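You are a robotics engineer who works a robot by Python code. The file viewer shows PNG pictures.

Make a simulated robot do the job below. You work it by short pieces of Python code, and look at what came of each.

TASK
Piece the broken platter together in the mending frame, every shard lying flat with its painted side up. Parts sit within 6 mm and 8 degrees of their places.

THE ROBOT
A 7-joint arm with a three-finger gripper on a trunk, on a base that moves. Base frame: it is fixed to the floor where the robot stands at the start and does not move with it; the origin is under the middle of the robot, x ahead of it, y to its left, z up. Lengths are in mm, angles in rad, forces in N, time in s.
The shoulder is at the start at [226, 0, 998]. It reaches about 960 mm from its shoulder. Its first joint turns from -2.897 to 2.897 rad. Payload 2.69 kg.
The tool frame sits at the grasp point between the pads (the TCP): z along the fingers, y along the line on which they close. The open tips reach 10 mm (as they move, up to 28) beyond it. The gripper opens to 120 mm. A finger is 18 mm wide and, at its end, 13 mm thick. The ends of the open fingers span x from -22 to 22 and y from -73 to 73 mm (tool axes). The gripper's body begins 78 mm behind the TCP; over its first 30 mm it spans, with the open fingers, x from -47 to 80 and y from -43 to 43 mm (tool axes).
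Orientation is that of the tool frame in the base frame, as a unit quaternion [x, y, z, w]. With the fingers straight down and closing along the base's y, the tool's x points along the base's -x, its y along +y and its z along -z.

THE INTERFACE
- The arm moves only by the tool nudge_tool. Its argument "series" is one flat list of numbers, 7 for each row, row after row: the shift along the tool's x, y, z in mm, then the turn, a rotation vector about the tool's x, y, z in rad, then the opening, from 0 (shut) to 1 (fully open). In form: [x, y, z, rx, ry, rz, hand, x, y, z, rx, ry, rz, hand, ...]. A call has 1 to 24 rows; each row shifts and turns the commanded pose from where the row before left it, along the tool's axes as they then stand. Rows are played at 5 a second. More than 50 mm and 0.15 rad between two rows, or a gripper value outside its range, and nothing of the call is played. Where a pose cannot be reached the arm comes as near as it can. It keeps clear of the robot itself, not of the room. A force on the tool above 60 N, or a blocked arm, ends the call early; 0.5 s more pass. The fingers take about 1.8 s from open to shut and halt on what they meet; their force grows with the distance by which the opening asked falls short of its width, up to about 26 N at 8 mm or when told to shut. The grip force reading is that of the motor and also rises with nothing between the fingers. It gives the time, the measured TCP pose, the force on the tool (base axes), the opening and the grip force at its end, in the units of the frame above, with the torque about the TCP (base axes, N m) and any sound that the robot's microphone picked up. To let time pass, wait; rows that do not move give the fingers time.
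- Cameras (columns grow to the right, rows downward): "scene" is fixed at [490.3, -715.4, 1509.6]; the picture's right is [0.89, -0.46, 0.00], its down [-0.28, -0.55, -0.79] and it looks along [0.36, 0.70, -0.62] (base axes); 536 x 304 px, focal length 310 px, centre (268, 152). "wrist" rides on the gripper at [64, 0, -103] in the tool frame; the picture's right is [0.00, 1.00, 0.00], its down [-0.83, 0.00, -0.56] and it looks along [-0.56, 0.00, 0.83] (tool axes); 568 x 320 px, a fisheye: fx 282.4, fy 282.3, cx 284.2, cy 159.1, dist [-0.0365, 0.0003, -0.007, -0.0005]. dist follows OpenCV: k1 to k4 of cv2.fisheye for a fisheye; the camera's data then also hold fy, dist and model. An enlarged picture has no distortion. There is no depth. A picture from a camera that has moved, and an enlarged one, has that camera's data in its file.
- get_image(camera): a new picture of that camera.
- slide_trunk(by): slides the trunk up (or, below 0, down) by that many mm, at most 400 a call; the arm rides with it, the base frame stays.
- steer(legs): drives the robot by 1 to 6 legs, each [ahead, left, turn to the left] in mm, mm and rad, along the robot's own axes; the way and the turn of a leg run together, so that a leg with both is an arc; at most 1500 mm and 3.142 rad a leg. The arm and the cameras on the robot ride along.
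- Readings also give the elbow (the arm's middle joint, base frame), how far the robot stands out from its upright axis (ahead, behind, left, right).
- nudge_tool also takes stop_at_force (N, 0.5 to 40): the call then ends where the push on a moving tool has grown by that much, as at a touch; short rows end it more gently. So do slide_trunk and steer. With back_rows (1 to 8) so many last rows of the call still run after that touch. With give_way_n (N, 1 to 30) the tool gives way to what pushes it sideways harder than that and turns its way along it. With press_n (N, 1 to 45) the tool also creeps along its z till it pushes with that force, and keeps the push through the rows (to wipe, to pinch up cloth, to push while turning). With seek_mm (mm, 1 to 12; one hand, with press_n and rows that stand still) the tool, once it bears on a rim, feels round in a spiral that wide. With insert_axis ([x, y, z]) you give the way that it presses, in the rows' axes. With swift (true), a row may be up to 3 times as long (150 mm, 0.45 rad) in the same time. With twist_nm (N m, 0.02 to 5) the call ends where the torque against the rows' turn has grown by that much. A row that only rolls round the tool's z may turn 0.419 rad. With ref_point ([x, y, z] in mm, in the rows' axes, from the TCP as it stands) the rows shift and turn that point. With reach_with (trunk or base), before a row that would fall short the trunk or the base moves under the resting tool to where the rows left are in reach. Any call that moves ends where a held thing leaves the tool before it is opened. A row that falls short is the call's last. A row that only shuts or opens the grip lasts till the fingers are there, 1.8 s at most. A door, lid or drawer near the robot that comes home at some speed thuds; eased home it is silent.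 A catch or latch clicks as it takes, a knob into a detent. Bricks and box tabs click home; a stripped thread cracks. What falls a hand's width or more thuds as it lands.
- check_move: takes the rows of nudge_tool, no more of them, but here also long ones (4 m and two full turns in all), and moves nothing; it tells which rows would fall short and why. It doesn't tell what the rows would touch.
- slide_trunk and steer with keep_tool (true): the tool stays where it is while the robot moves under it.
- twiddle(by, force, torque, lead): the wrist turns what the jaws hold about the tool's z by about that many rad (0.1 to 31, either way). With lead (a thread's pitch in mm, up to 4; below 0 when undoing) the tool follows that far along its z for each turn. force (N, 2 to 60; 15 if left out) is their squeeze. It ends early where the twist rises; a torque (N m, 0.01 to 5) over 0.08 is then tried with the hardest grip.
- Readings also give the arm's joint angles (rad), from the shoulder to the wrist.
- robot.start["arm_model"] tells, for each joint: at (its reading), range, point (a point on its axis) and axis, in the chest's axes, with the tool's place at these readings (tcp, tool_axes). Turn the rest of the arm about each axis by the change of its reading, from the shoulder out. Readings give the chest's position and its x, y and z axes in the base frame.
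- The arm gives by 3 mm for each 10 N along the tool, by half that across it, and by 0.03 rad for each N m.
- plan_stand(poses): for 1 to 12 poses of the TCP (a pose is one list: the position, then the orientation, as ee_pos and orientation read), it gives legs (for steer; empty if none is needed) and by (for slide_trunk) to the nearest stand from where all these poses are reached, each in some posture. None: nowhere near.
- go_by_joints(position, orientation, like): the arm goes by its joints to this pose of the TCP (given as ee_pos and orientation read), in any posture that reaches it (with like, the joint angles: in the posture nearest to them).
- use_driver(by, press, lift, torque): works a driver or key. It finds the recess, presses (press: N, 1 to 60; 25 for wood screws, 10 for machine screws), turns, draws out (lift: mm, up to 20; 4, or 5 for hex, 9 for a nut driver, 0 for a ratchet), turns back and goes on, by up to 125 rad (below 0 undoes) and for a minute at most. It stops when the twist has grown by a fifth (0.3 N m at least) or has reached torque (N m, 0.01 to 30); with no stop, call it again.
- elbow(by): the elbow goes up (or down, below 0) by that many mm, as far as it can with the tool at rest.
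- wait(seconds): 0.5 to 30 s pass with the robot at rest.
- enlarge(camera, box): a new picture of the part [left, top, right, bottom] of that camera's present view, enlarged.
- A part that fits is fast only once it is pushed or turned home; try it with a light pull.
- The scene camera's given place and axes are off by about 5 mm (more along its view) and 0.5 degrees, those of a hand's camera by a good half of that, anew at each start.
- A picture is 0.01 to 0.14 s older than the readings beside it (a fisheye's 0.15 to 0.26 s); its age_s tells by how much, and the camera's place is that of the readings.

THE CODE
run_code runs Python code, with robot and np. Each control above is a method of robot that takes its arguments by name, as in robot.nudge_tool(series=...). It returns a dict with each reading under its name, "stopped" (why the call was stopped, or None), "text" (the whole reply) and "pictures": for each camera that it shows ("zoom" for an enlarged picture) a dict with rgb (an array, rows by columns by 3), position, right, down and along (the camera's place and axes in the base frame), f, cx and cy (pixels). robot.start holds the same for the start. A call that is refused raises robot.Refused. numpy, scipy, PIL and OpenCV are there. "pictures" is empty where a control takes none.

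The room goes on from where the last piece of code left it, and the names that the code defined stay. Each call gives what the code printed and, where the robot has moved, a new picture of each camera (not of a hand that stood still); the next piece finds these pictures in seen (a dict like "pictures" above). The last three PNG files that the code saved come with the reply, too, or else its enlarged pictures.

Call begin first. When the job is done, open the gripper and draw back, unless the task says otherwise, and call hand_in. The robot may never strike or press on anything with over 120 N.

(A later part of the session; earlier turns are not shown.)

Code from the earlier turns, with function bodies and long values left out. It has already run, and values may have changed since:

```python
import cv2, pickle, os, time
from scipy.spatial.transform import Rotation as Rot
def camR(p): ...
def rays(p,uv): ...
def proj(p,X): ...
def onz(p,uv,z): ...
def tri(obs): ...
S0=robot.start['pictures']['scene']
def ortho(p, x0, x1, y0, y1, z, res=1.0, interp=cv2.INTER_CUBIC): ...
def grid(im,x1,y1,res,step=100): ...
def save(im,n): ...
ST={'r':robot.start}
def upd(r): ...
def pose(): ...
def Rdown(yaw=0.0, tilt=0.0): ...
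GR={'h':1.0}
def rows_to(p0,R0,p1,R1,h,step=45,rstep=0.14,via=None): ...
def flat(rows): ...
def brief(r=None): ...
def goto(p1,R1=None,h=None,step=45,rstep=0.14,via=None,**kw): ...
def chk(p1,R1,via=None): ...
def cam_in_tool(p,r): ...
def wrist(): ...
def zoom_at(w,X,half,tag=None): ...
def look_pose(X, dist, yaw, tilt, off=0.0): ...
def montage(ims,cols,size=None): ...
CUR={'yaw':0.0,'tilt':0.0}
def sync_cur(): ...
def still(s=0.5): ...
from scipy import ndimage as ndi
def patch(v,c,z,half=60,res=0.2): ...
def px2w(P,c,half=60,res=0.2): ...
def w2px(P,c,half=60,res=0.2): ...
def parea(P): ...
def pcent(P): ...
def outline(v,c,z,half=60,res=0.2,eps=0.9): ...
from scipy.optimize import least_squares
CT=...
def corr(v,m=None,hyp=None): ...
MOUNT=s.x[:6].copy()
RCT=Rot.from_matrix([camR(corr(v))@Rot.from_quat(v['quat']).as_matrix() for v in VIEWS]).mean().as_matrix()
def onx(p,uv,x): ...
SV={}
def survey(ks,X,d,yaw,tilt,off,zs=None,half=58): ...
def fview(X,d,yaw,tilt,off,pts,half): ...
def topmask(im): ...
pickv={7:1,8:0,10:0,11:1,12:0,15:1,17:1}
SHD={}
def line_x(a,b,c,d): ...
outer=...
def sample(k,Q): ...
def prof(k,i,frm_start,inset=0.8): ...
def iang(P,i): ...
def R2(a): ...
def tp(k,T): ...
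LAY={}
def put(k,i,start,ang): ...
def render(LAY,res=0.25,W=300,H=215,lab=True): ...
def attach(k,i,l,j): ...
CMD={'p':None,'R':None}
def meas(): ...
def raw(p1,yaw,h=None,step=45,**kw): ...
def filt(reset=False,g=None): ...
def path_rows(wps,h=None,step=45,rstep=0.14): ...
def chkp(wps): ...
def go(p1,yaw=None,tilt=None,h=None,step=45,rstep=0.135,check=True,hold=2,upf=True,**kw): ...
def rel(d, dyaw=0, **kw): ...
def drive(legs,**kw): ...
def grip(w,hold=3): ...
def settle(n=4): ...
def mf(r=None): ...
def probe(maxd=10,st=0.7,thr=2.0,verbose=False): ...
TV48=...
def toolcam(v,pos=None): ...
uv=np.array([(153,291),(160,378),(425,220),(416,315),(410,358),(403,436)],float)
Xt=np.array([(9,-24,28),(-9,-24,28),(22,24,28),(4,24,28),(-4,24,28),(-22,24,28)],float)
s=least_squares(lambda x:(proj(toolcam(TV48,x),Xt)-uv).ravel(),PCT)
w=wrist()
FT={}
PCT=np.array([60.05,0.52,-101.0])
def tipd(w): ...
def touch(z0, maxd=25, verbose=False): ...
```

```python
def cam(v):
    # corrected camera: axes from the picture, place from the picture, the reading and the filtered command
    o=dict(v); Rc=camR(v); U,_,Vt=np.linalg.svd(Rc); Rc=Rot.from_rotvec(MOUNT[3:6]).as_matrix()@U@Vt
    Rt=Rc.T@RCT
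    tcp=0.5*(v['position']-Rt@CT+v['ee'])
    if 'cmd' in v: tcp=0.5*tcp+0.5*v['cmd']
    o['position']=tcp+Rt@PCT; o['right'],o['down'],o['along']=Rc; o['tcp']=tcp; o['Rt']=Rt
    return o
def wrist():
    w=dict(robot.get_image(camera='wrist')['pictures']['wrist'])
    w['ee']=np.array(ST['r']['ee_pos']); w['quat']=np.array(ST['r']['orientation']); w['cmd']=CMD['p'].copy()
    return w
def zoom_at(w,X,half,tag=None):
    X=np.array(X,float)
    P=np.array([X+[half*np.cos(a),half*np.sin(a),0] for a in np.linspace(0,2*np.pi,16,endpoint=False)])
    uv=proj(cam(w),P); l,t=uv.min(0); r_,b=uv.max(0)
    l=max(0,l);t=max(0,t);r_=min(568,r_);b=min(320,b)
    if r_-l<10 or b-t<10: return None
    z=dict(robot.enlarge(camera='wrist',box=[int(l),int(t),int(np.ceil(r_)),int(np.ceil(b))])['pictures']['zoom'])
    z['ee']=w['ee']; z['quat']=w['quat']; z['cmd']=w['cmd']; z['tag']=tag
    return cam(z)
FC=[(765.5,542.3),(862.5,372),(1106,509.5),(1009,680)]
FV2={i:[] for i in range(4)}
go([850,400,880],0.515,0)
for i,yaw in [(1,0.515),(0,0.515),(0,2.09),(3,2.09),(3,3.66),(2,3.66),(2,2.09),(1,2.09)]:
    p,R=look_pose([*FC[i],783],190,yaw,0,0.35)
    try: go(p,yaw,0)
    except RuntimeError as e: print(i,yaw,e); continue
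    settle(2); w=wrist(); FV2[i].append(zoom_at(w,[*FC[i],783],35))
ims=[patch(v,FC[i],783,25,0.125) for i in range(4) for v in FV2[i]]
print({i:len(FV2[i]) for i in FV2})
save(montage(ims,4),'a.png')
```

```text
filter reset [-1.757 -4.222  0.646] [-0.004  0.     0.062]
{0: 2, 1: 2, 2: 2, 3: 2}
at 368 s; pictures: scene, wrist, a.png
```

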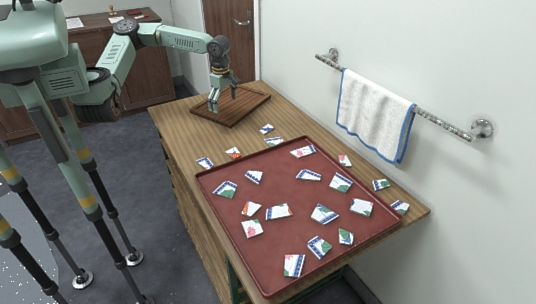

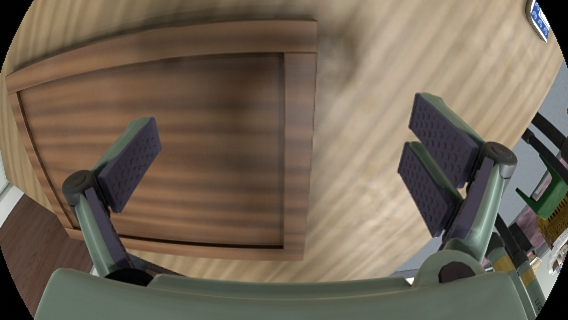

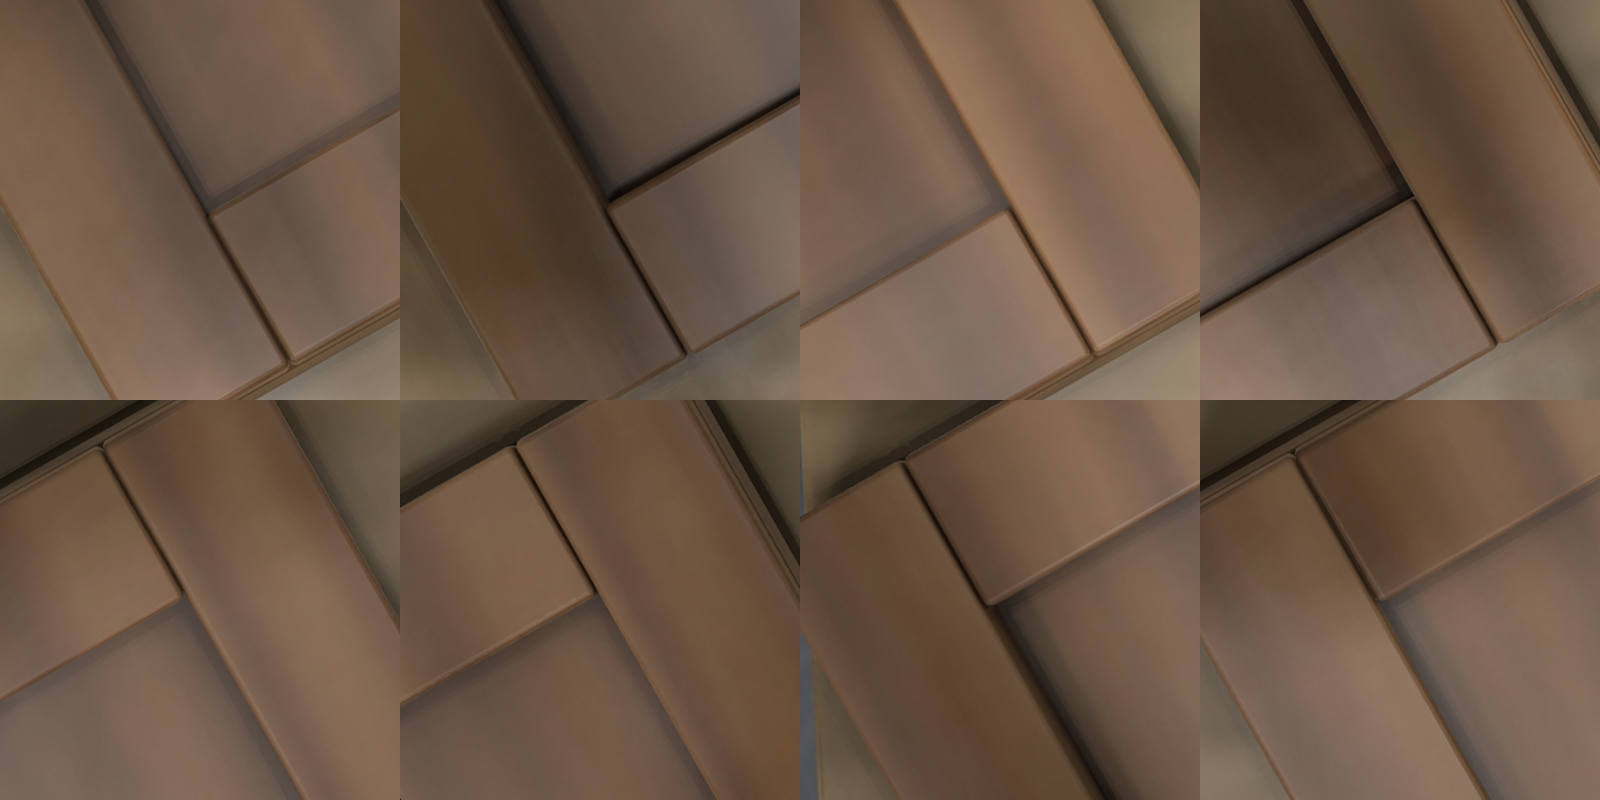

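```python
ZV={'table':767.9,'tray':772.6,'frame':784.9,'rim':781.7}
ZTOUCH={'table':769.2,'tray':773.9,'frame':786.2,'rim':783.0}
def filt(reset=False,g=None):
    p,R=pose()
    bad=lambda: np.linalg.norm(p-CMD['p'])>4 or np.linalg.norm(Rot.from_matrix(R@CMD['R'].T).as_rotvec())>0.02
    if not reset and bad():
        still(1.0); p,R=pose()
    if reset or bad():
        if not reset: print('filter reset',p-CMD['p'],Rot.from_matrix(R@CMD['R'].T).as_rotvec())
        CMD['p'],CMD['R'],CMD['n']=p,R,1; sync_cur(); return
    CMD['n']=min(CMD['n']+1,8); g=1/CMD['n'] if g is None else g
    CMD['p']=CMD['p']+g*(p-CMD['p']); CMD['R']=Rot.from_rotvec(g*Rot.from_matrix(R@CMD['R'].T).as_rotvec()).as_matrix()@CMD['R']
def samp(v,Q,z):
    Q=np.array(Q,float); uv=proj(v,np.concatenate([Q,np.full(Q.shape[:-1]+(1,),z)],-1)); sh=uv.shape[:-1]; uv=uv.reshape(-1,2)
    col=np.stack([ndi.map_coordinates(v['rgb'][...,c].astype(np.float32),[uv[:,1],uv[:,0]],order=1,cval=np.nan) for c in range(3)],1)
    return col.reshape(sh+(3,))
def edge_pts(v,a,b,z,rng=1.2,ds=0.5,margin=0.08):
    L=np.linalg.norm(b-a); t=(b-a)/L; n=np.array([t[1],-t[0]])
    s=np.arange(max(0.7,margin*L),L-max(0.7,margin*L),ds); o=np.arange(-rng-0.6,rng+0.6,0.05)
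    C=samp(v,a+s[:,None,None]*t+o[None,:,None]*n,z)
    G=np.linalg.norm(ndi.gaussian_filter1d(np.nan_to_num(C),2.0,axis=1,order=1),axis=2); ok=~np.isnan(C).any((1,2))
    G[:,np.abs(o)>rng]=0
    j=G.argmax(1); g=G.max(1); off=[]
    for i in range(len(s)):
        wv=np.maximum(G[i]-0.5*g[i],0)*(np.abs(o-o[j[i]])<0.45); off.append((wv*o).sum()/max(wv.sum(),1e-9))
    return s[ok],np.array(off)[ok],g[ok],t,n
def fit_edge(v,a,b,z,rng=1.2):
    s,off,g,t,n=edge_pts(v,a,b,z,rng)
    best=None; rs=np.random.RandomState(0); wt=np.sqrt(g)
    for _ in range(150):
        i,j=rs.choice(len(s),2,replace=False)
        if abs(s[i]-s[j])<0.25*(s[-1]-s[0]): continue
        m=(off[j]-off[i])/(s[j]-s[i]); inl=np.abs(off-off[i]-m*(s-s[i]))<0.15; sc=wt[inl].sum()
        if best is None or sc>best[0]: best=(sc,inl)
    inl=best[1]; m,c=np.polyfit(s[inl],off[inl],1); L=np.linalg.norm(b-a)
    return a+n*c,b+n*(c+m*L),inl.mean()
def refine(v,P,z,rng=1.2):
    for it in range(2):
        Ls=[fit_edge(v,P[i],P[(i+1)%len(P)],z,rng if it==0 else 0.6) for i in range(len(P))]
        P=np.array([line_x(*Ls[i-1][:2],*Ls[i][:2]) for i in range(len(P))])
    return P,[round(l[2],2) for l in Ls]
for k,s in SHD.items():
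    s['on']='tray' if k<13 else 'table'; z=ZV[s['on']]
    v=cam(SV[k][pickv.get(k,0)])
    P0=onz(v,proj(s['v'],np.c_[s['P'],np.full(len(s['P']),s['z'])]),z)[:,:2]
    P,q=refine(v,P0,z,2.0 if k==17 else 1.0)
    print(k,round(parea(s['P'])),round(parea(P)),np.round(np.linalg.norm(np.roll(P,-1,0)-P,axis=1),1),[float(x) for x in q])
    s.update(P=P,v=v,z=z,c=pcent(P),L=P-pcent(P))
```

```text
0 3516 3505 [ 6.9  7.4  7.  56.6 68.4 57.9 31.5] [1.0, 1.0, 1.0, 1.0, 1.0, 1.0, 1.0]
1 2324 2317 [49.7 25.2 66.3 60.7] [0.94, 0.91, 1.0, 1.0]
2 2098 2088 [54.4 30.8 52.4 48.7] [0.98, 0.94, 1.0, 0.93]
3 2615 2579 [58.9 47.4 48.5 49.2] [1.0, 1.0, 1.0, 0.64]
4 3288 3270 [41.6 84.3 49.  65.4] [1.0, 1.0, 0.93, 0.88]
5 2759 2738 [58.9 37.6 65.8 52. ] [0.94, 0.92, 1.0, 0.92]
6 2605 2595 [29.   7.1  7.7  6.6 44.4 56.1 50. ] [1.0, 1.0, 0.85, 1.0, 1.0, 1.0, 0.96]
7 1616 1597 [49.6 32.4 37.6 42.6] [0.99, 0.98, 0.98, 0.94]
8 3553 3527 [62.  45.5 58.6 75.3] [0.96, 0.91, 1.0, 0.91]
9 3428 3402 [52.4 58.5 58.7 64.3] [0.91, 1.0, 1.0, 0.99]
10 3972 3939 [73.2 56.2 56.5 67.9] [0.85, 0.89, 0.99, 1.0]
11 2876 2863 [ 7.1  7.1  7.1 41.8 82.3 24.9 54.2] [1.0, 1.0, 1.0, 1.0, 0.99, 1.0, 1.0]
12 3713 3698 [98.8 43.8 75.6 44.1] [0.98, 1.0, 1.0, 1.0]
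13 2348 2350 [44.2  7.1  7.2  7.1 30.5 75.7 30.7] [1.0, 1.0, 0.83, 1.0, 1.0, 0.99, 0.98]
14 2119 2176 [46.7 54.4 31.4 58.4] [1.0, 0.91, 1.0, 0.99]
15 2722 2735 [67.  56.3 60.7 32.2] [1.0, 0.93, 1.0, 0.96]
16 2232 2242 [62.1 30.7 62.9 41.9] [0.99, 0.98, 0.99, 0.96]
17 1988 2017 [60.3 38.9 59.2 29.2] [0.84, 0.95, 1.0, 0.88]
18 2016 2018 [44.8 64.9 31.  46.5] [1.0, 0.97, 0.96, 0.97]
19 1825 1844 [42.9 47.1 49.4 34.8] [1.0, 0.59, 0.98, 0.97]
at 368 s; pictures: none, as the robot has not moved
```

```python
def adjacency(LAY):
    A=[]
    for k in LAY:
        P=tp(k,LAY[k])
        for l in LAY:
            if l<=k: continue
            Q=tp(l,LAY[l])
            for i in range(len(P)):
                a,b=P[i],P[(i+1)%len(P)]; L=np.linalg.norm(b-a); t=(b-a)/L; n=np.array([t[1],-t[0]])
                for j in range(len(Q)):
                    c,d=Q[j],Q[(j+1)%len(Q)]; u=(d-c)/np.linalg.norm(d-c)
                    if t@u>-0.99: continue
                    s0=max(0,(d-a)@t); s1=min(L,(c-a)@t)
                    if s1-s0<5: continue
                    m=a+t*(s0+s1)/2
                    if abs((m-c)@np.array([u[1],-u[0]]))>4.5: continue
                    A.append((k,i,l,j,s0/L,s1/L))
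    return A
ADJ=adjacency(LAY); print(len(ADJ))
RIM=[]
for k,o in outer.items():
    P=tp(k,LAY[k])
    for i in o:
        a,b=P[i],P[(i+1)%len(P)]; L=np.linalg.norm(b-a)
        if L<15: continue
        t=(b-a)/L; RIM.append((k,i,np.round(np.array([t[1],-t[0]]))))
def gaps(LAY):
    out=[]
    for k,i,l,j,f0,f1 in ADJ:
        P=tp(k,LAY[k]);Q=tp(l,LAY[l]); a,b=P[i],P[(i+1)%len(P)]; c,d=Q[j],Q[(j+1)%len(Q)]; u=(d-c)/np.linalg.norm(d-c); n=np.array([u[1],-u[0]])
        out.append([(a+(b-a)*f-c)@n for f in (f0,f1)])
    return np.array(out)
def rimgaps(LAY,W,H):
    out=[]
    for k,i,n in RIM:
        P=tp(k,LAY[k]); out.append([abs(n[0])*W/2+abs(n[1])*H/2-P[m%len(P)]@n for m in (i,i+1)])
    return np.array(out)
def solve(g=None):
    def f(x):
        Ly={k:x[3*k:3*k+3] for k in range(20)}; gg=x[62] if g is None else g
        return np.r_[(gaps(Ly)-gg).ravel(),rimgaps(Ly,x[60],x[61]).ravel(),1e-3*(x[62]-1)]
    s=least_squares(f,np.r_[np.concatenate([LAY[k] for k in range(20)]),278,195,1],loss='soft_l1',f_scale=0.2)
    return {k:s.x[3*k:3*k+3] for k in range(20)},s.x[60:],s.fun.std(),np.abs(s.fun).max()
for g in (None,0,0.5,1,1.5):
    Ly,x,sd,mx=solve(g); print(g,x,sd,mx)
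Ly,x,sd,mx=solve(None); LAY=Ly
save(render(LAY,0.18),'a.png')
```

```text
42
None [278.787 195.052   0.405] 0.10053610705097157 0.7438821984647904
0 [276.823 194.054   1.   ] 0.10559588562535417 0.7091914481010906
0.5 [279.249 195.286   1.   ] 0.10129504661949616 0.7511599819658596
1 [281.669 196.515   1.   ] 0.11654975259842977 0.7859742079624468
1.5 [284.073 197.741   1.   ] 0.14622760649636424 0.8212026271376494
at 368 s; pictures: a.png
```

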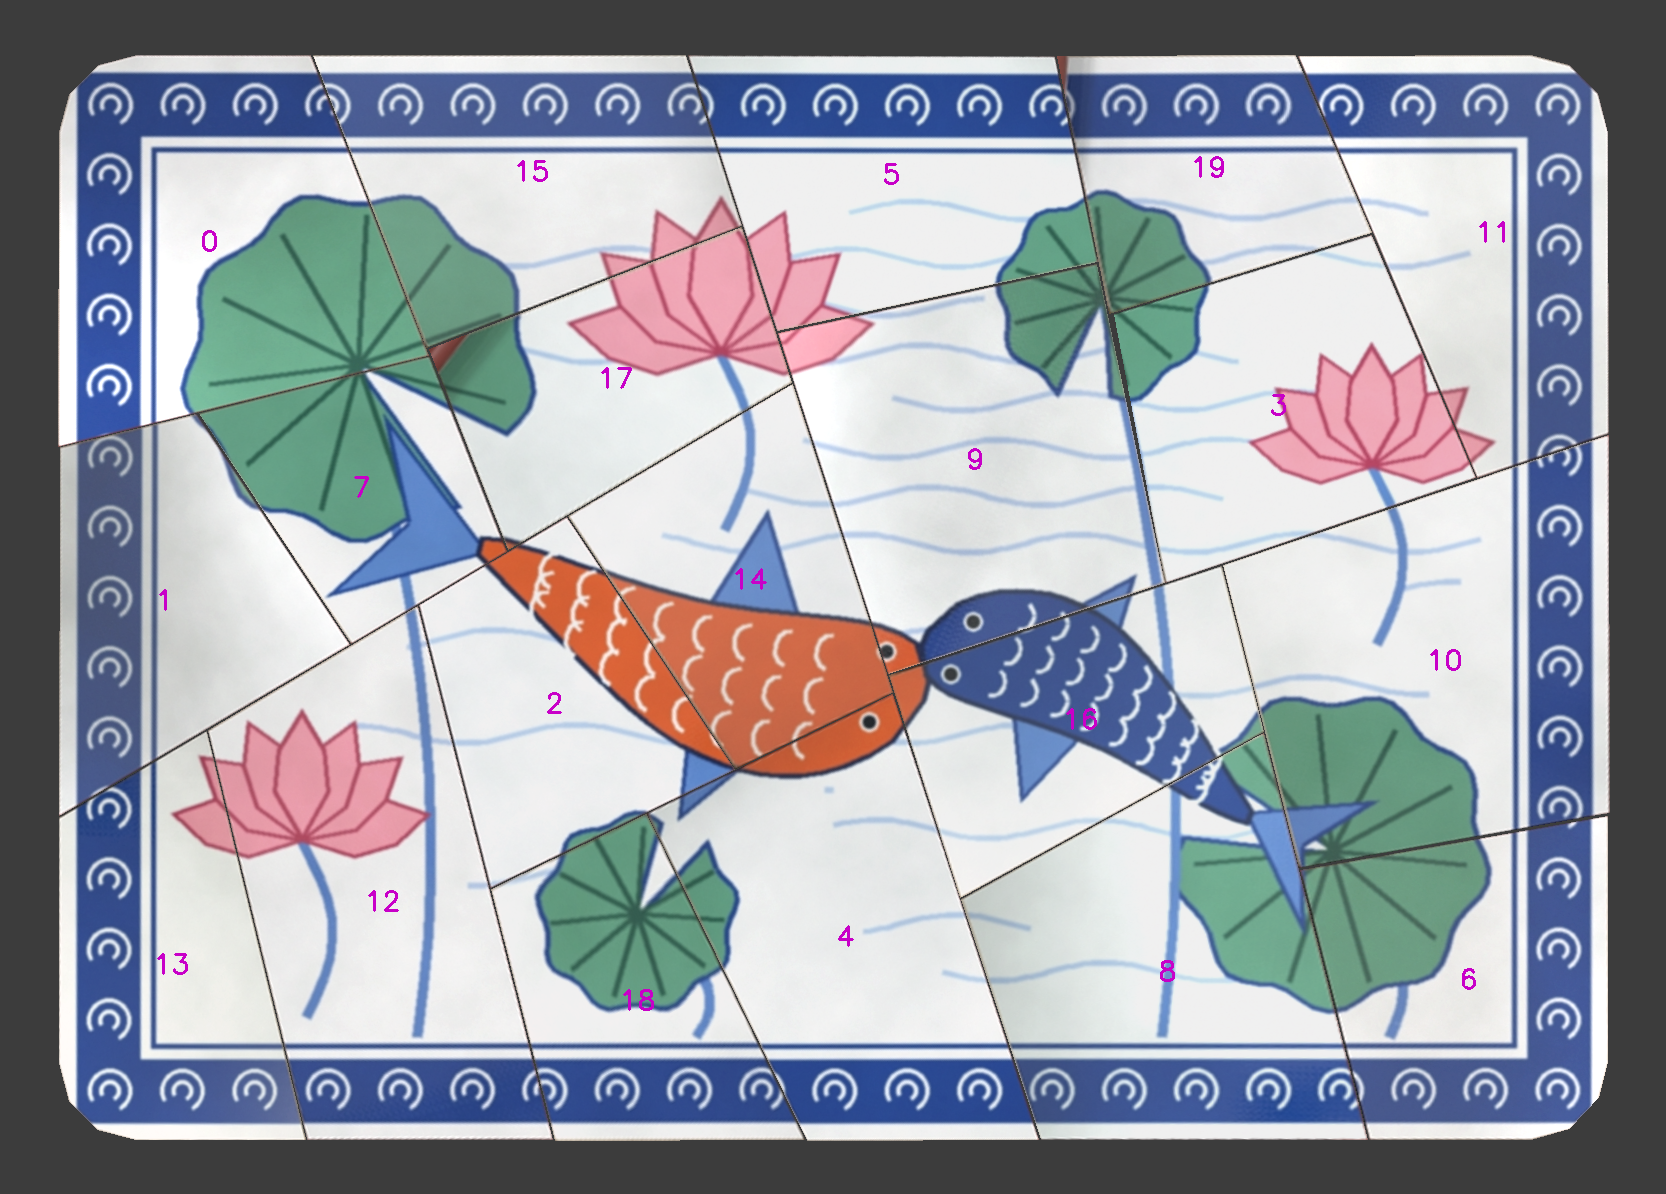

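```python
pickle.dump({'SHD':SHD,'LAY':LAY,'MOUNT':MOUNT,'CT':CT},open('state.pkl','wb'))
def base_to(x,y):
    bx,by,bh=ST['r']['robot x, y, heading']; d=R2(-bh)@np.array([x-bx,y-by])
    return drive([[float(d[0]),float(d[1]),float(-bh) if abs(bh)>0.015 else 0.0]])
go([800,380,950],0,0)
base_to(220,-130); brief()
TW=[]
for p in ([850,-300,1000],[850,80,1000],[850,-100,900]):
    go(p,0,-0.6); settle(2); TW.append(cam(wrist()))
save(montage([cv2.resize(w['rgb'],None,fx=1.5,fy=1.5,interpolation=cv2.INTER_CUBIC) for w in TW],2),'a.png')
```

```text
pos [841.3, -77.6, 948.9] F [-0.9, 0.0, 0.4] w 119.6 gf 0.0 q [-1.213, 1.833, 1.208, 2.039, 1.173, 1.759, 2.225] base [224.9, -130.2, -0.004] stopped None
at 385 s; pictures: scene, wrist, a.png
```

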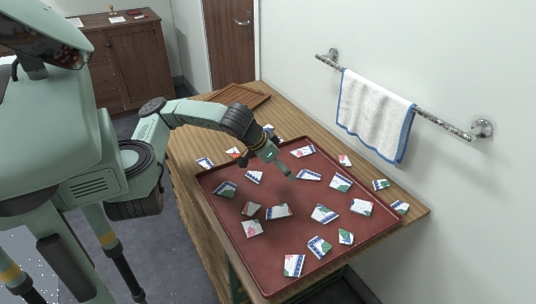

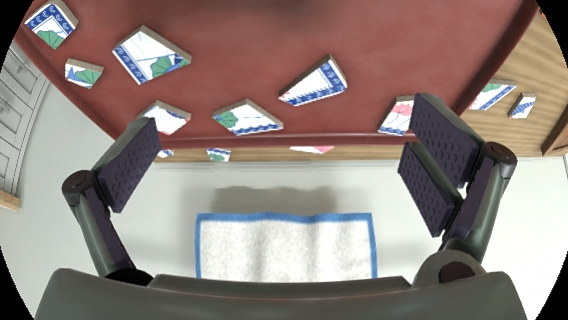

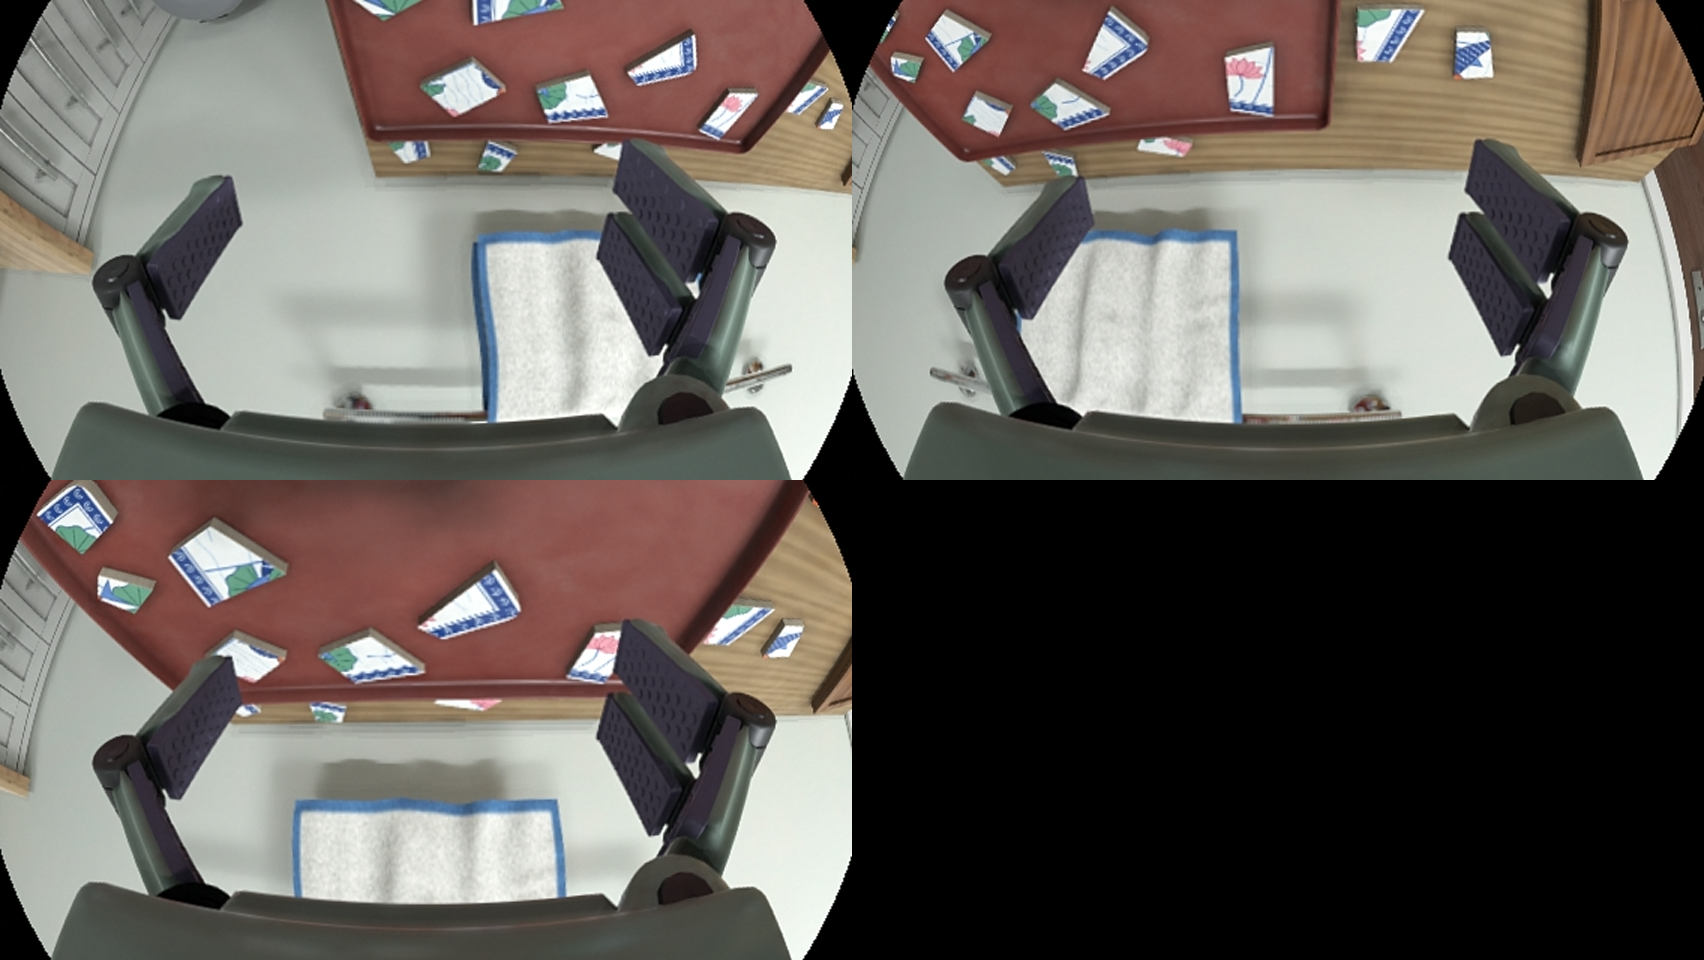

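```python
def m2(i,u,v): return (TW[i],((u-852*(i%2))/1.5,(v-480*(i//2))/1.5))
print('towel R',tri([m2(0,479,234),m2(2,296,800)]))
print('towel L',tri([m2(1,1236,231),m2(2,557,799)]))
print('rail R end',tri([m2(0,324,414),m2(1,931,372)]))
print('rail L end',tri([m2(0,791,368),m2(1,1400,415)]))
print('rose R',tri([m2(0,352,404),m2(1,967,380)]))
print('rose L',tri([m2(0,754,376),m2(1,1370,407)]))
print('table corner',tri([m2(0,375,177),m2(1,1003,185)]))
print('tray corner R',tri([m2(0,372,138),m2(1,966,160)]))
print('tray corner L',tri([m2(0,748,152),m2(1,1328,127)]))
for k in (17,18,19): print(k,SHD[k]['P'].round(1).tolist())
print(ST['r']['stands out'],ST['r']['trunk travel left (down, up)'])
for x in (1120,1150,1180): print(x,chkp([([x-100,-130,900],0,0),([x,-130,800],0,0)]))
```

```text
towel R (array([1178.121, -238.861,  869.476]), [np.float64(0.031022230806479978), np.float64(0.031022230806181817)])
towel L (array([1159.16 ,   35.768,  871.918]), [np.float64(0.07453156979515585), np.float64(0.07453156979482062)])
rail R end (array([1190.404, -405.88 , 1069.728]), [np.float64(0.14081886976154526), np.float64(0.14081886976138994)])
rail L end (array([1159.415,  201.464, 1071.211]), [np.float64(2.3117512965678526), np.float64(2.311751296567601)])
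rose R (array([1259.873, -387.425, 1063.622]), [np.float64(5.864510380199818), np.float64(5.864510380199578)])
rose L (array([1232.263,  186.374, 1065.933]), [np.float64(6.005270888536601), np.float64(6.0052708885369395)])
table corner (array([1243.734, -368.213,  754.562]), [np.float64(2.4488125060547468), np.float64(2.448812506054515)])
tray corner R (array([1128.235, -358.67 ,  773.776]), [np.float64(0.05868337952738153), np.float64(0.0586833795274481)])
tray corner L (array([1093.737,  132.46 ,  783.194]), [np.float64(0.6187350303340368), np.float64(0.6187350303338445)])
17 [[1145.3, -19.3], [1116.8, -72.5], [1151.2, -90.6], [1170.2, -34.6]]
18 [[1163.6, -187.5], [1140.6, -225.9], [1205.2, -231.9], [1208.1, -201.0]]
19 [[1173.6, -293.8], [1131.1, -299.1], [1145.7, -343.9], [1190.9, -324.0]]
[652.0, 306.0, 409.0, 306.0] [-571.0, 43.0]
1120 every row is in reach
1150 every row is in reach
1180 would fall short: row 3 (row 3: joint 7 at its end (1 is at the shoulder); short by 13.0 mm and 0.0 rad; no clear posture reaches the last pose from here; it does with the base 100.0 mm ahead and 0.0 to the left; it does with the tool turned by [0.0, -0.262, 0.0] rad about the base axes; with reach_with the robot looks for a place from which the rows are in reach)
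at 385 s; pictures: scene, wrist
```

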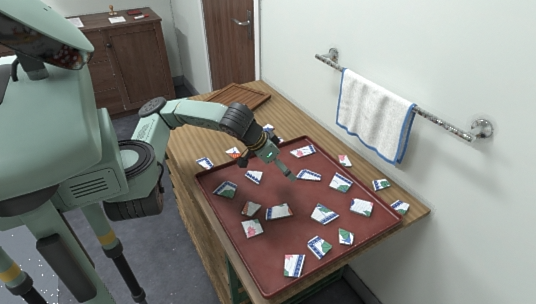

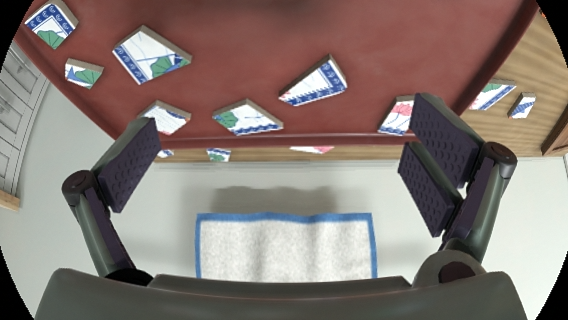

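```python
go([850,-100,930],0,-0.61,h=0)
base_to(225,0); grip(0,4)
CP=np.array([-22,6.5,25.6]); RT=Rdown(0,-0.61)
def tipgo(q,**kw): return go(np.array(q,float)-RT@CP,0,-0.61,**kw)
def tippos(): return CMD['p']+CMD['R']@CP
c=SHD[17]['c']; print(c)
tipgo([c[0]-60,c[1],830]); settle(4); tipgo([c[0],c[1],790]); brief()
w=wrist(); z=zoom_at(w,[*c,768],60); im=z['rgb'].copy()
cv2.circle(im,tuple(proj(z,[*tippos()[:2],768]).astype(int)),5,(255,0,0),2); save(im,'a.png')
r=robot.enlarge(camera='scene',box=[270,80,420,200]); save(r['pictures']['zoom']['rgb'],'b.png')
```

```text
[1145.238  -55.507]
filter reset [-4.04   0.907 10.42 ] [ 0.006 -0.01   0.006]
pos [1108.5, -61.1, 808.8] F [-5.8, 1.0, 13.6] w 0.0 gf 19.8 q [-0.723, 1.487, 1.473, 1.691, 2.157, 1.332, 2.143] base [222.2, -0.1, -0.003] stopped None
at 396 s; pictures: scene, wrist, a.png, b.png
```

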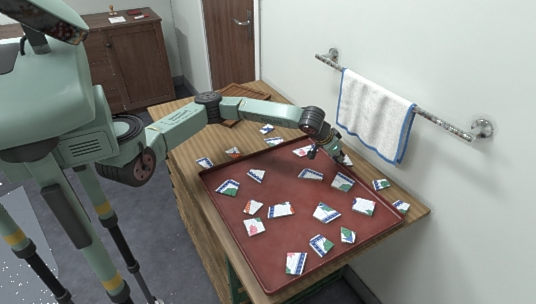

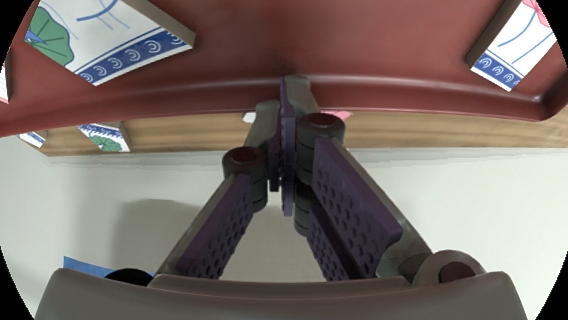

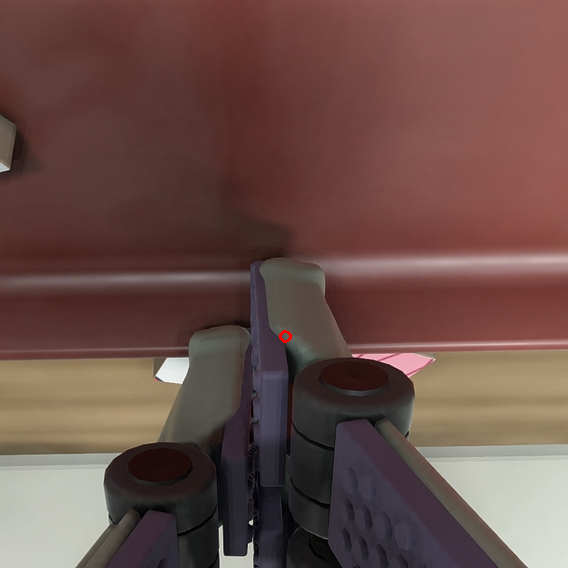

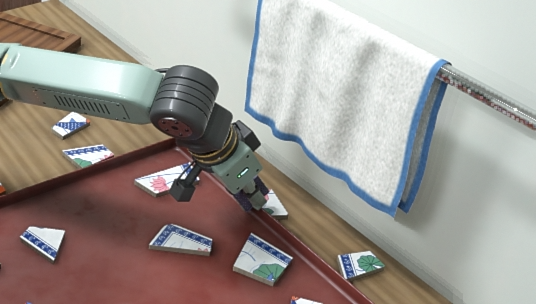

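```python
r=upd(robot.nudge_tool(series=flat([list(CMD['R'].T@np.array([0,0,20.]))+[0,0,0,0]]*3+[[0]*7]*3))); filt(True); brief()
go([1000,-100,930],0,-0.3,h=1); grip(120,6); settle(4)
w=wrist(); save(grid(ortho(cam(w),900,1260,-400,200,772,0.6),1260,200,0.6,50),'a.png')
save(grid(ortho(cam(dict(TW[0])) if False else TW[0],900,1260,-400,200,772,0.6),1260,200,0.6,50),'b.png')
```

```text
pos [1112.7, -61.8, 859.9] F [0.4, 0.0, -0.3] w 0.0 gf 21.4 q [-0.71, 1.566, 1.407, 1.667, 2.059, 1.381, 2.175] base [222.2, -0.1, -0.003] stopped None
at 403 s; pictures: scene, wrist, a.png, b.png
```

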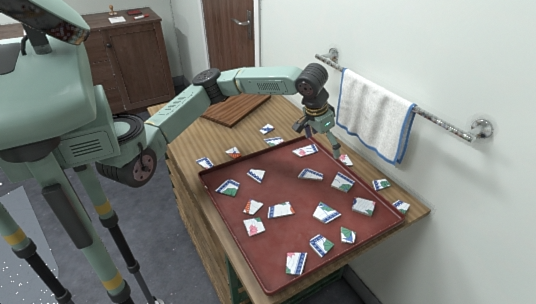

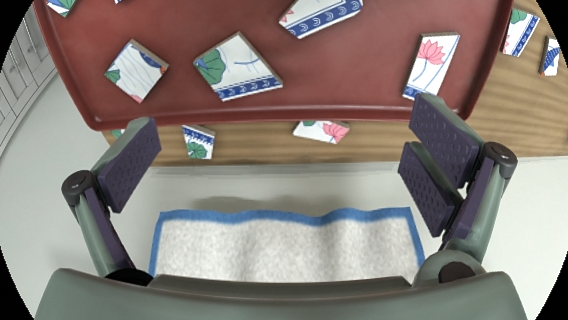

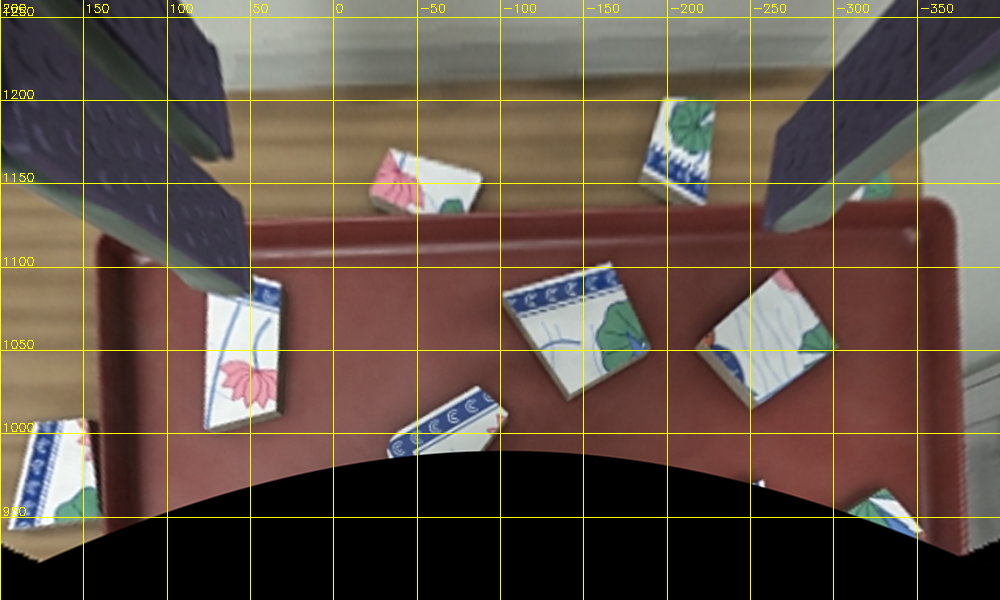

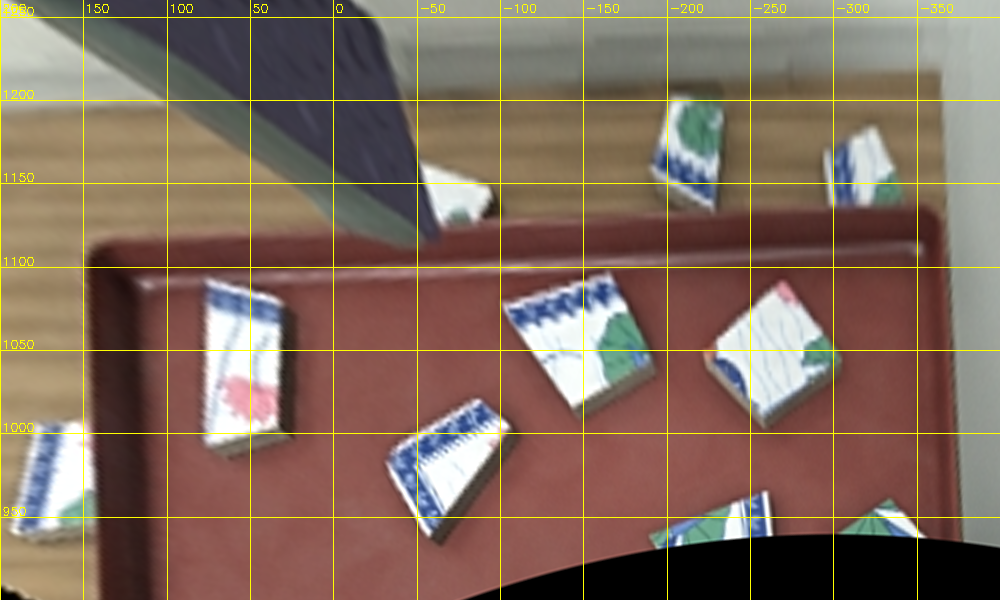

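```python
CP=np.array([22,6.5,25.6]); TL=-0.75; RT=Rdown(0,TL)
def tipgo(q,**kw): return go(np.array(q,float)-RT@CP,0,TL,**kw)
grip(0,10)
c=np.array([1149,-57.])
tipgo([c[0]-70,c[1],850]); settle(4); tipgo([c[0],c[1],805],stop_at_force=4); tipgo([c[0],c[1],778],stop_at_force=3); brief()
def tiplook():
    w=wrist(); z=zoom_at(w,[*tippos()[:2],768],45); im=z['rgb'].copy()
    cv2.circle(im,tuple(proj(z,[*tippos()[:2],768]).astype(int)),5,(255,0,0),2); save(im,'a.png')
    u=proj(S0,tippos()); r=robot.enlarge(camera='scene',box=[int(u[0]-60),int(u[1]-50),int(u[0]+50),int(u[1]+25)]); save(r['pictures']['zoom']['rgb'],'b.png')
tiplook()
```

```text
pos [1147.7, -64.0, 811.5] F [0.6, -0.4, 0.4] w 0.0 gf 20.8 q [-0.703, 1.525, 1.527, 1.639, 2.25, 1.192, 2.093] base [222.2, -0.1, -0.003] stopped None
at 417 s; pictures: scene, wrist, a.png, b.png
```

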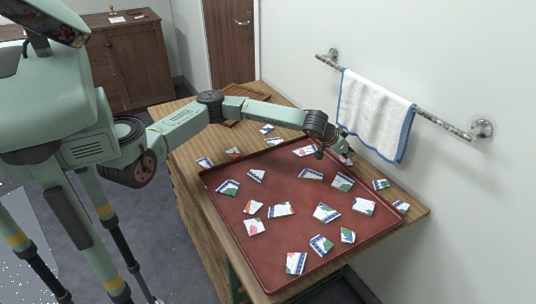

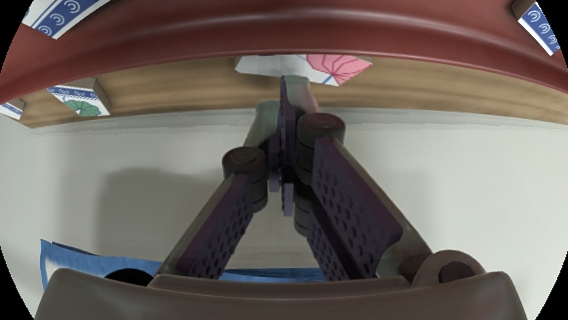

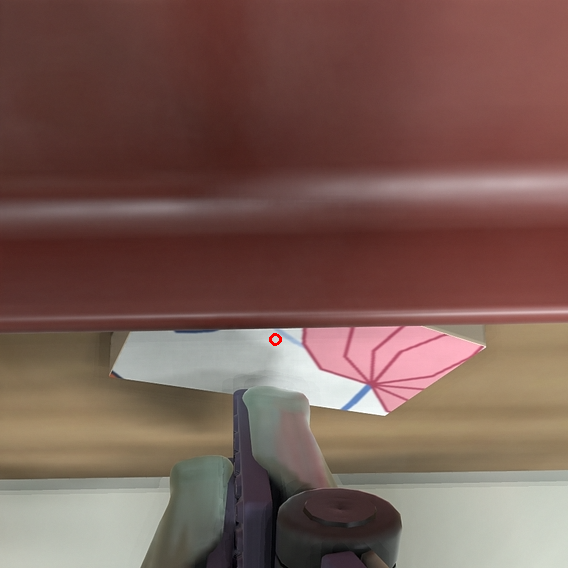

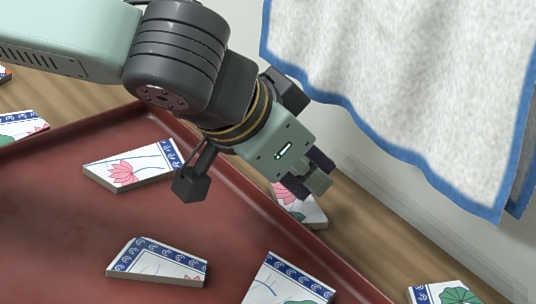

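```python
L=probe(14,0.7,4,True); print(tippos(),mf())
r=rel([12,10,0],step=3); print(mf())
r=rel([0,30,0],step=6); print(mf())
tiplook()
```

```text
[(804.0, 0.12), (803.3, 0.17), (802.6, 0.9), (801.9, 2.14), (801.2, 2.5), (800.5, 4.39)]
[1149.015  -57.06   766.772] [ 0.66 -0.04  4.45]
[-1.65 -0.71  4.13]
[-0.21 -1.79  4.23]
at 442 s; pictures: scene, wrist, a.png, b.png
```

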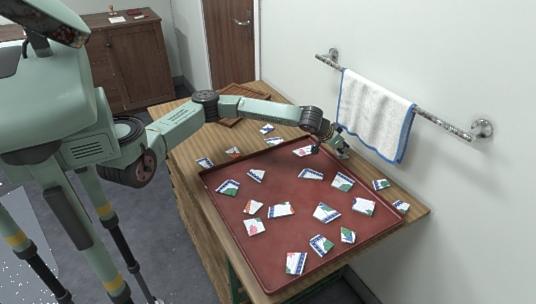

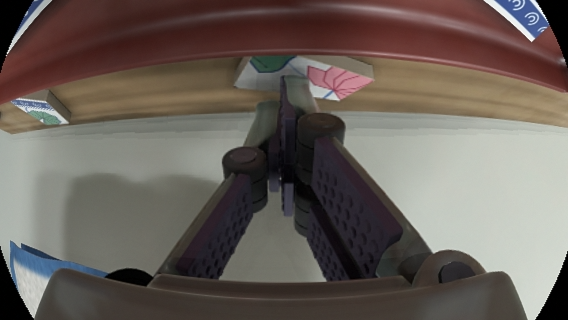

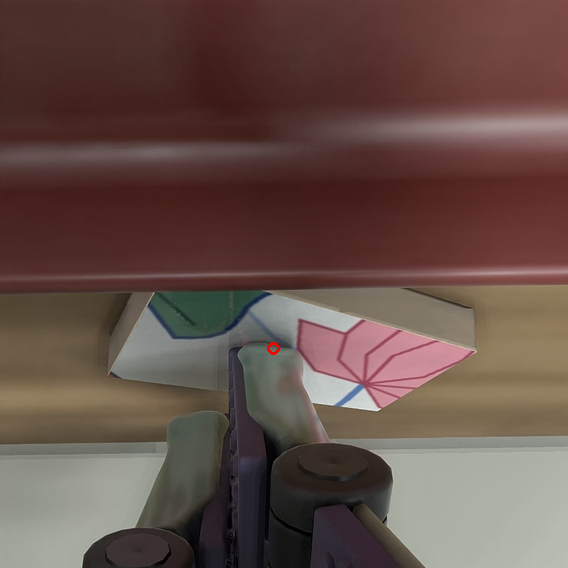

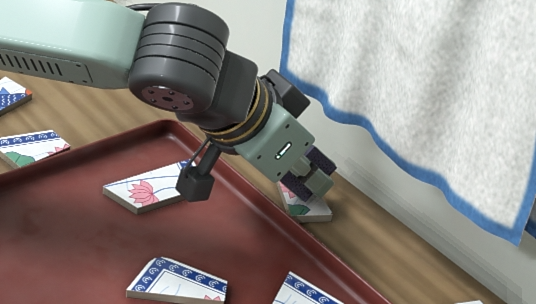

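```python
def drag(wps,seg=60,fz=4.0):
    for q in wps:
        q=np.array(q,float)
        while True:
            d=q-tippos()[:2]; L=np.linalg.norm(d)
            if L<0.5: break
            d=d*min(1,seg/L); r=rel([d[0],d[1],0],step=8,hold=3); f=mf()
            print(np.round(tippos()),np.round(f,1),end=' | ')
            if r['stopped'] or np.linalg.norm(f[:2])>5 or f[2]>9 or f[2]<1.2: print('ABORT'); return False
            if abs(f[2]-fz)>0.8: rel([0,0,(f[2]-fz)*0.3])
    return True
ok=drag([(1158,60),(1152,190),(1140,300),(1075,385)])
tiplook()
if ok: rel([0,0,30]); rel([0,0,50],upf=True)
```

```text
[1159.   43.  767.] [ 0.8 -1.6  4. ] | [1158.   60.  767.] [ 0.3 -1.2  4.2] | [1155.  120.  767.] [-0.8 -1.2  3.7] | [1152.  180.  767.] [ 0. -2.  5.] | [1152.  190.  767.] [-1.2 -1.5  5. ] | [1145.  250.  767.] [ 0.1 -1.4  3.9] | [1140.  300.  767.] [-0.2 -2.8  5.9] | [1104.  348.  768.] [ 0.8 -0.1  4.4] | [1075.  385.  768.] [ 0.1 -0.3  5.7] | filter reset [ 25.362 -34.997 -16.009] [ 0.001 -0.003  0.007]
at 464 s; pictures: scene, wrist, a.png, b.png
```

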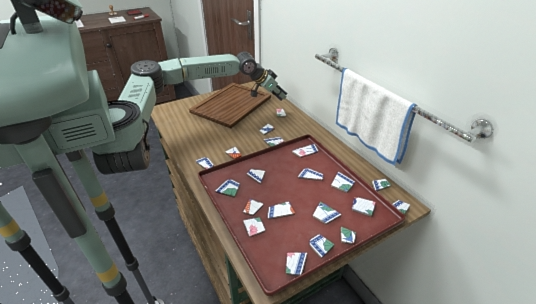

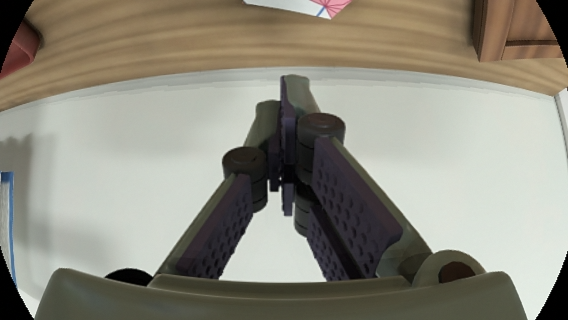

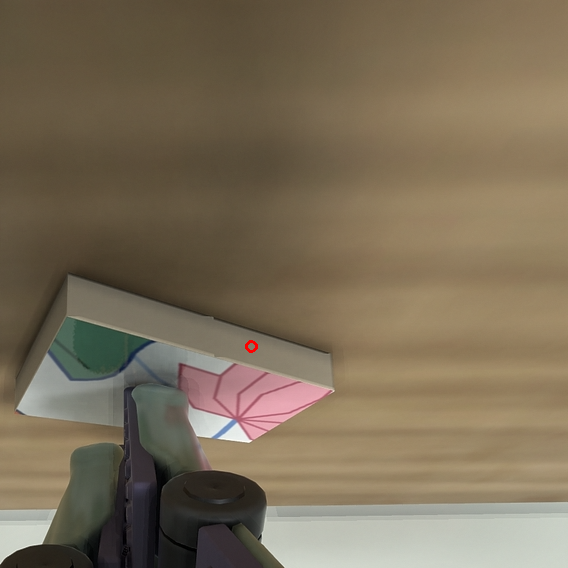

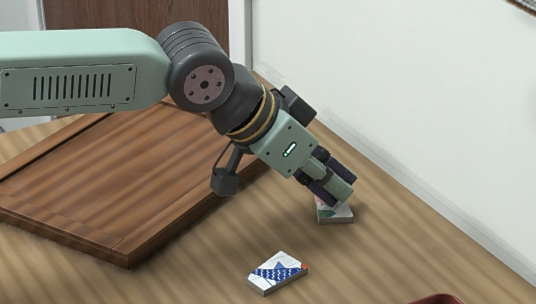

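```python
print(ST['r']['text']); print(tippos())
r=rel([0,0,10]); print(r['text']); print(CMD['p'], r.keys())
```

```text
t: 464.0
ee_pos: [1099.0, 343.5, 866.2]
orientation: [-0.003, 0.93, 0.002, 0.368]
force: [0.2, 0.7, 0.9]
mean force: [0.17, 0.09, 0.04]
ft_torque: [0.03, 0.04, 0.03]
gripper_width: 0.0
grasp_force: 21.0
joint angles: [-1.304, 1.653, 1.644, 1.391, 1.569, 0.766, 3.009]
elbow: [577.9, 339.0, 1056.1]
trunk travel left (down, up): [-604.0, 9.0]
robot x, y, heading: [222.2, -0.1, -0.003]
stands out: [910.0, 306.0, 413.0, 306.0]
chest position: [348.0, 1.3, 1027.4]
chest axes: [[1.0, -0.0038, 0.0], [0.0038, 1.0, 0.0], [0.0, 0.0, 1.0]]
[1100.428  350.061  832.488]
t: 464.7
ee_pos: [1100.8, 344.1, 876.5]
orientation: [-0.003, 0.93, 0.002, 0.368]
force: [0.4, 0.2, -0.5]
mean force: [-0.07, 0.39, 0.0]
ft_torque: [0.0, -0.04, -0.01]
gripper_width: 0.0
grasp_force: 21.2
joint angles: [-1.306, 1.667, 1.632, 1.389, 1.557, 0.78, 3.012]
elbow: [577.6, 338.9, 1060.2]
joints allow a turn about the tool's z of: [0.0, -6.109]
trunk travel left (down, up): [-604.0, 9.0]
robot x, y, heading: [222.2, -0.1, -0.003]
stands out: [910.0, 306.0, 413.0, 306.0]
chest position: [348.1, 1.4, 1027.3]
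chest axes: [[1.0, -0.0038, -0.0001], [0.0038, 1.0, -0.0001], [0.0001, 0.0001, 1.0]]
[1099.   343.5  876.2] dict_keys(['stopped', 'text', 't', 'ee_pos', 'orientation', 'force', 'mean force', 'ft_torque', 'gripper_width', 'grasp_force', 'joint angles', 'elbow', "joints allow a turn about the tool's z of", 'trunk travel left (down, up)', 'robot x, y, heading', 'stands out', 'chest position', 'chest axes', 'pictures'])
at 465 s; pictures: scene, wrist
```

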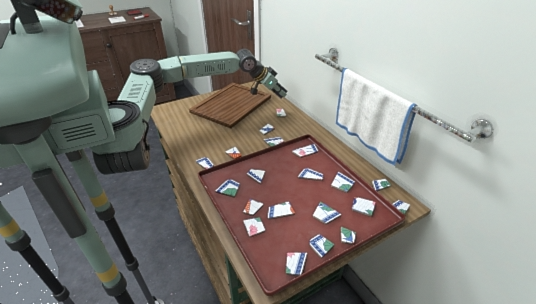

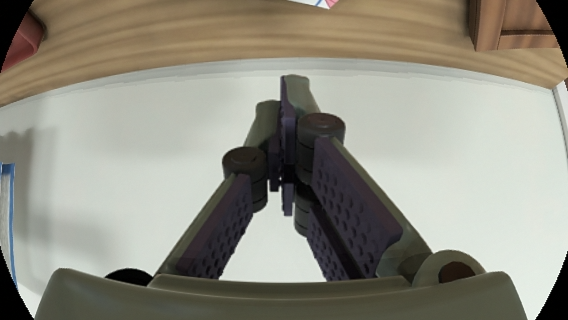

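```python
def shortcheck(r):
    e=np.array(r['ee_pos'])-CMD['p']; t=[l for l in r['text'].split('\n') if 'short' in l or 'reach' in l]
    if t or np.linalg.norm(e)>5+0.35*np.linalg.norm(mf(r)):
        print('DEVIATION',e,t); return True
    return False
def rel(d,dyaw=0,h=None,step=45,hold=2,upf=False,**kw):
    R1=Rot.from_euler('z',dyaw).as_matrix()@CMD['R']; p1=CMD['p']+np.array(d,float)
    if h is not None: GR['h']=float(np.clip(h,0,1))
    rows=rows_to(CMD['p'],CMD['R'],p1,R1,GR['h'],step)+[[0]*6+[GR['h']]]*hold
    r=upd(robot.nudge_tool(series=flat(rows),**kw)); CMD['p'],CMD['R']=p1,R1; CUR['yaw']+=dyaw
    if r['stopped']: print('STOPPED',r['stopped']); filt(True)
    elif shortcheck(r): still(0.6); filt(True); raise RuntimeError('fell short')
    elif upf: filt()
    return r
c=np.array([1177,-212.])
tipgo([1060,250,850]); tipgo([1060,c[1],850]); settle(4); tipgo([c[0]-30,c[1],815],stop_at_force=4); tipgo([c[0],c[1],778],stop_at_force=3); brief(); tiplook()
```

```text
pos [1174.5, -218.4, 810.6] F [-0.2, 0.9, -0.3] w 0.0 gf 21.3 q [-0.286, 1.686, 1.792, 1.342, 2.136, 1.068, 1.85] base [222.2, -0.1, -0.003] stopped None
at 478 s; pictures: scene, wrist, a.png, b.png
```

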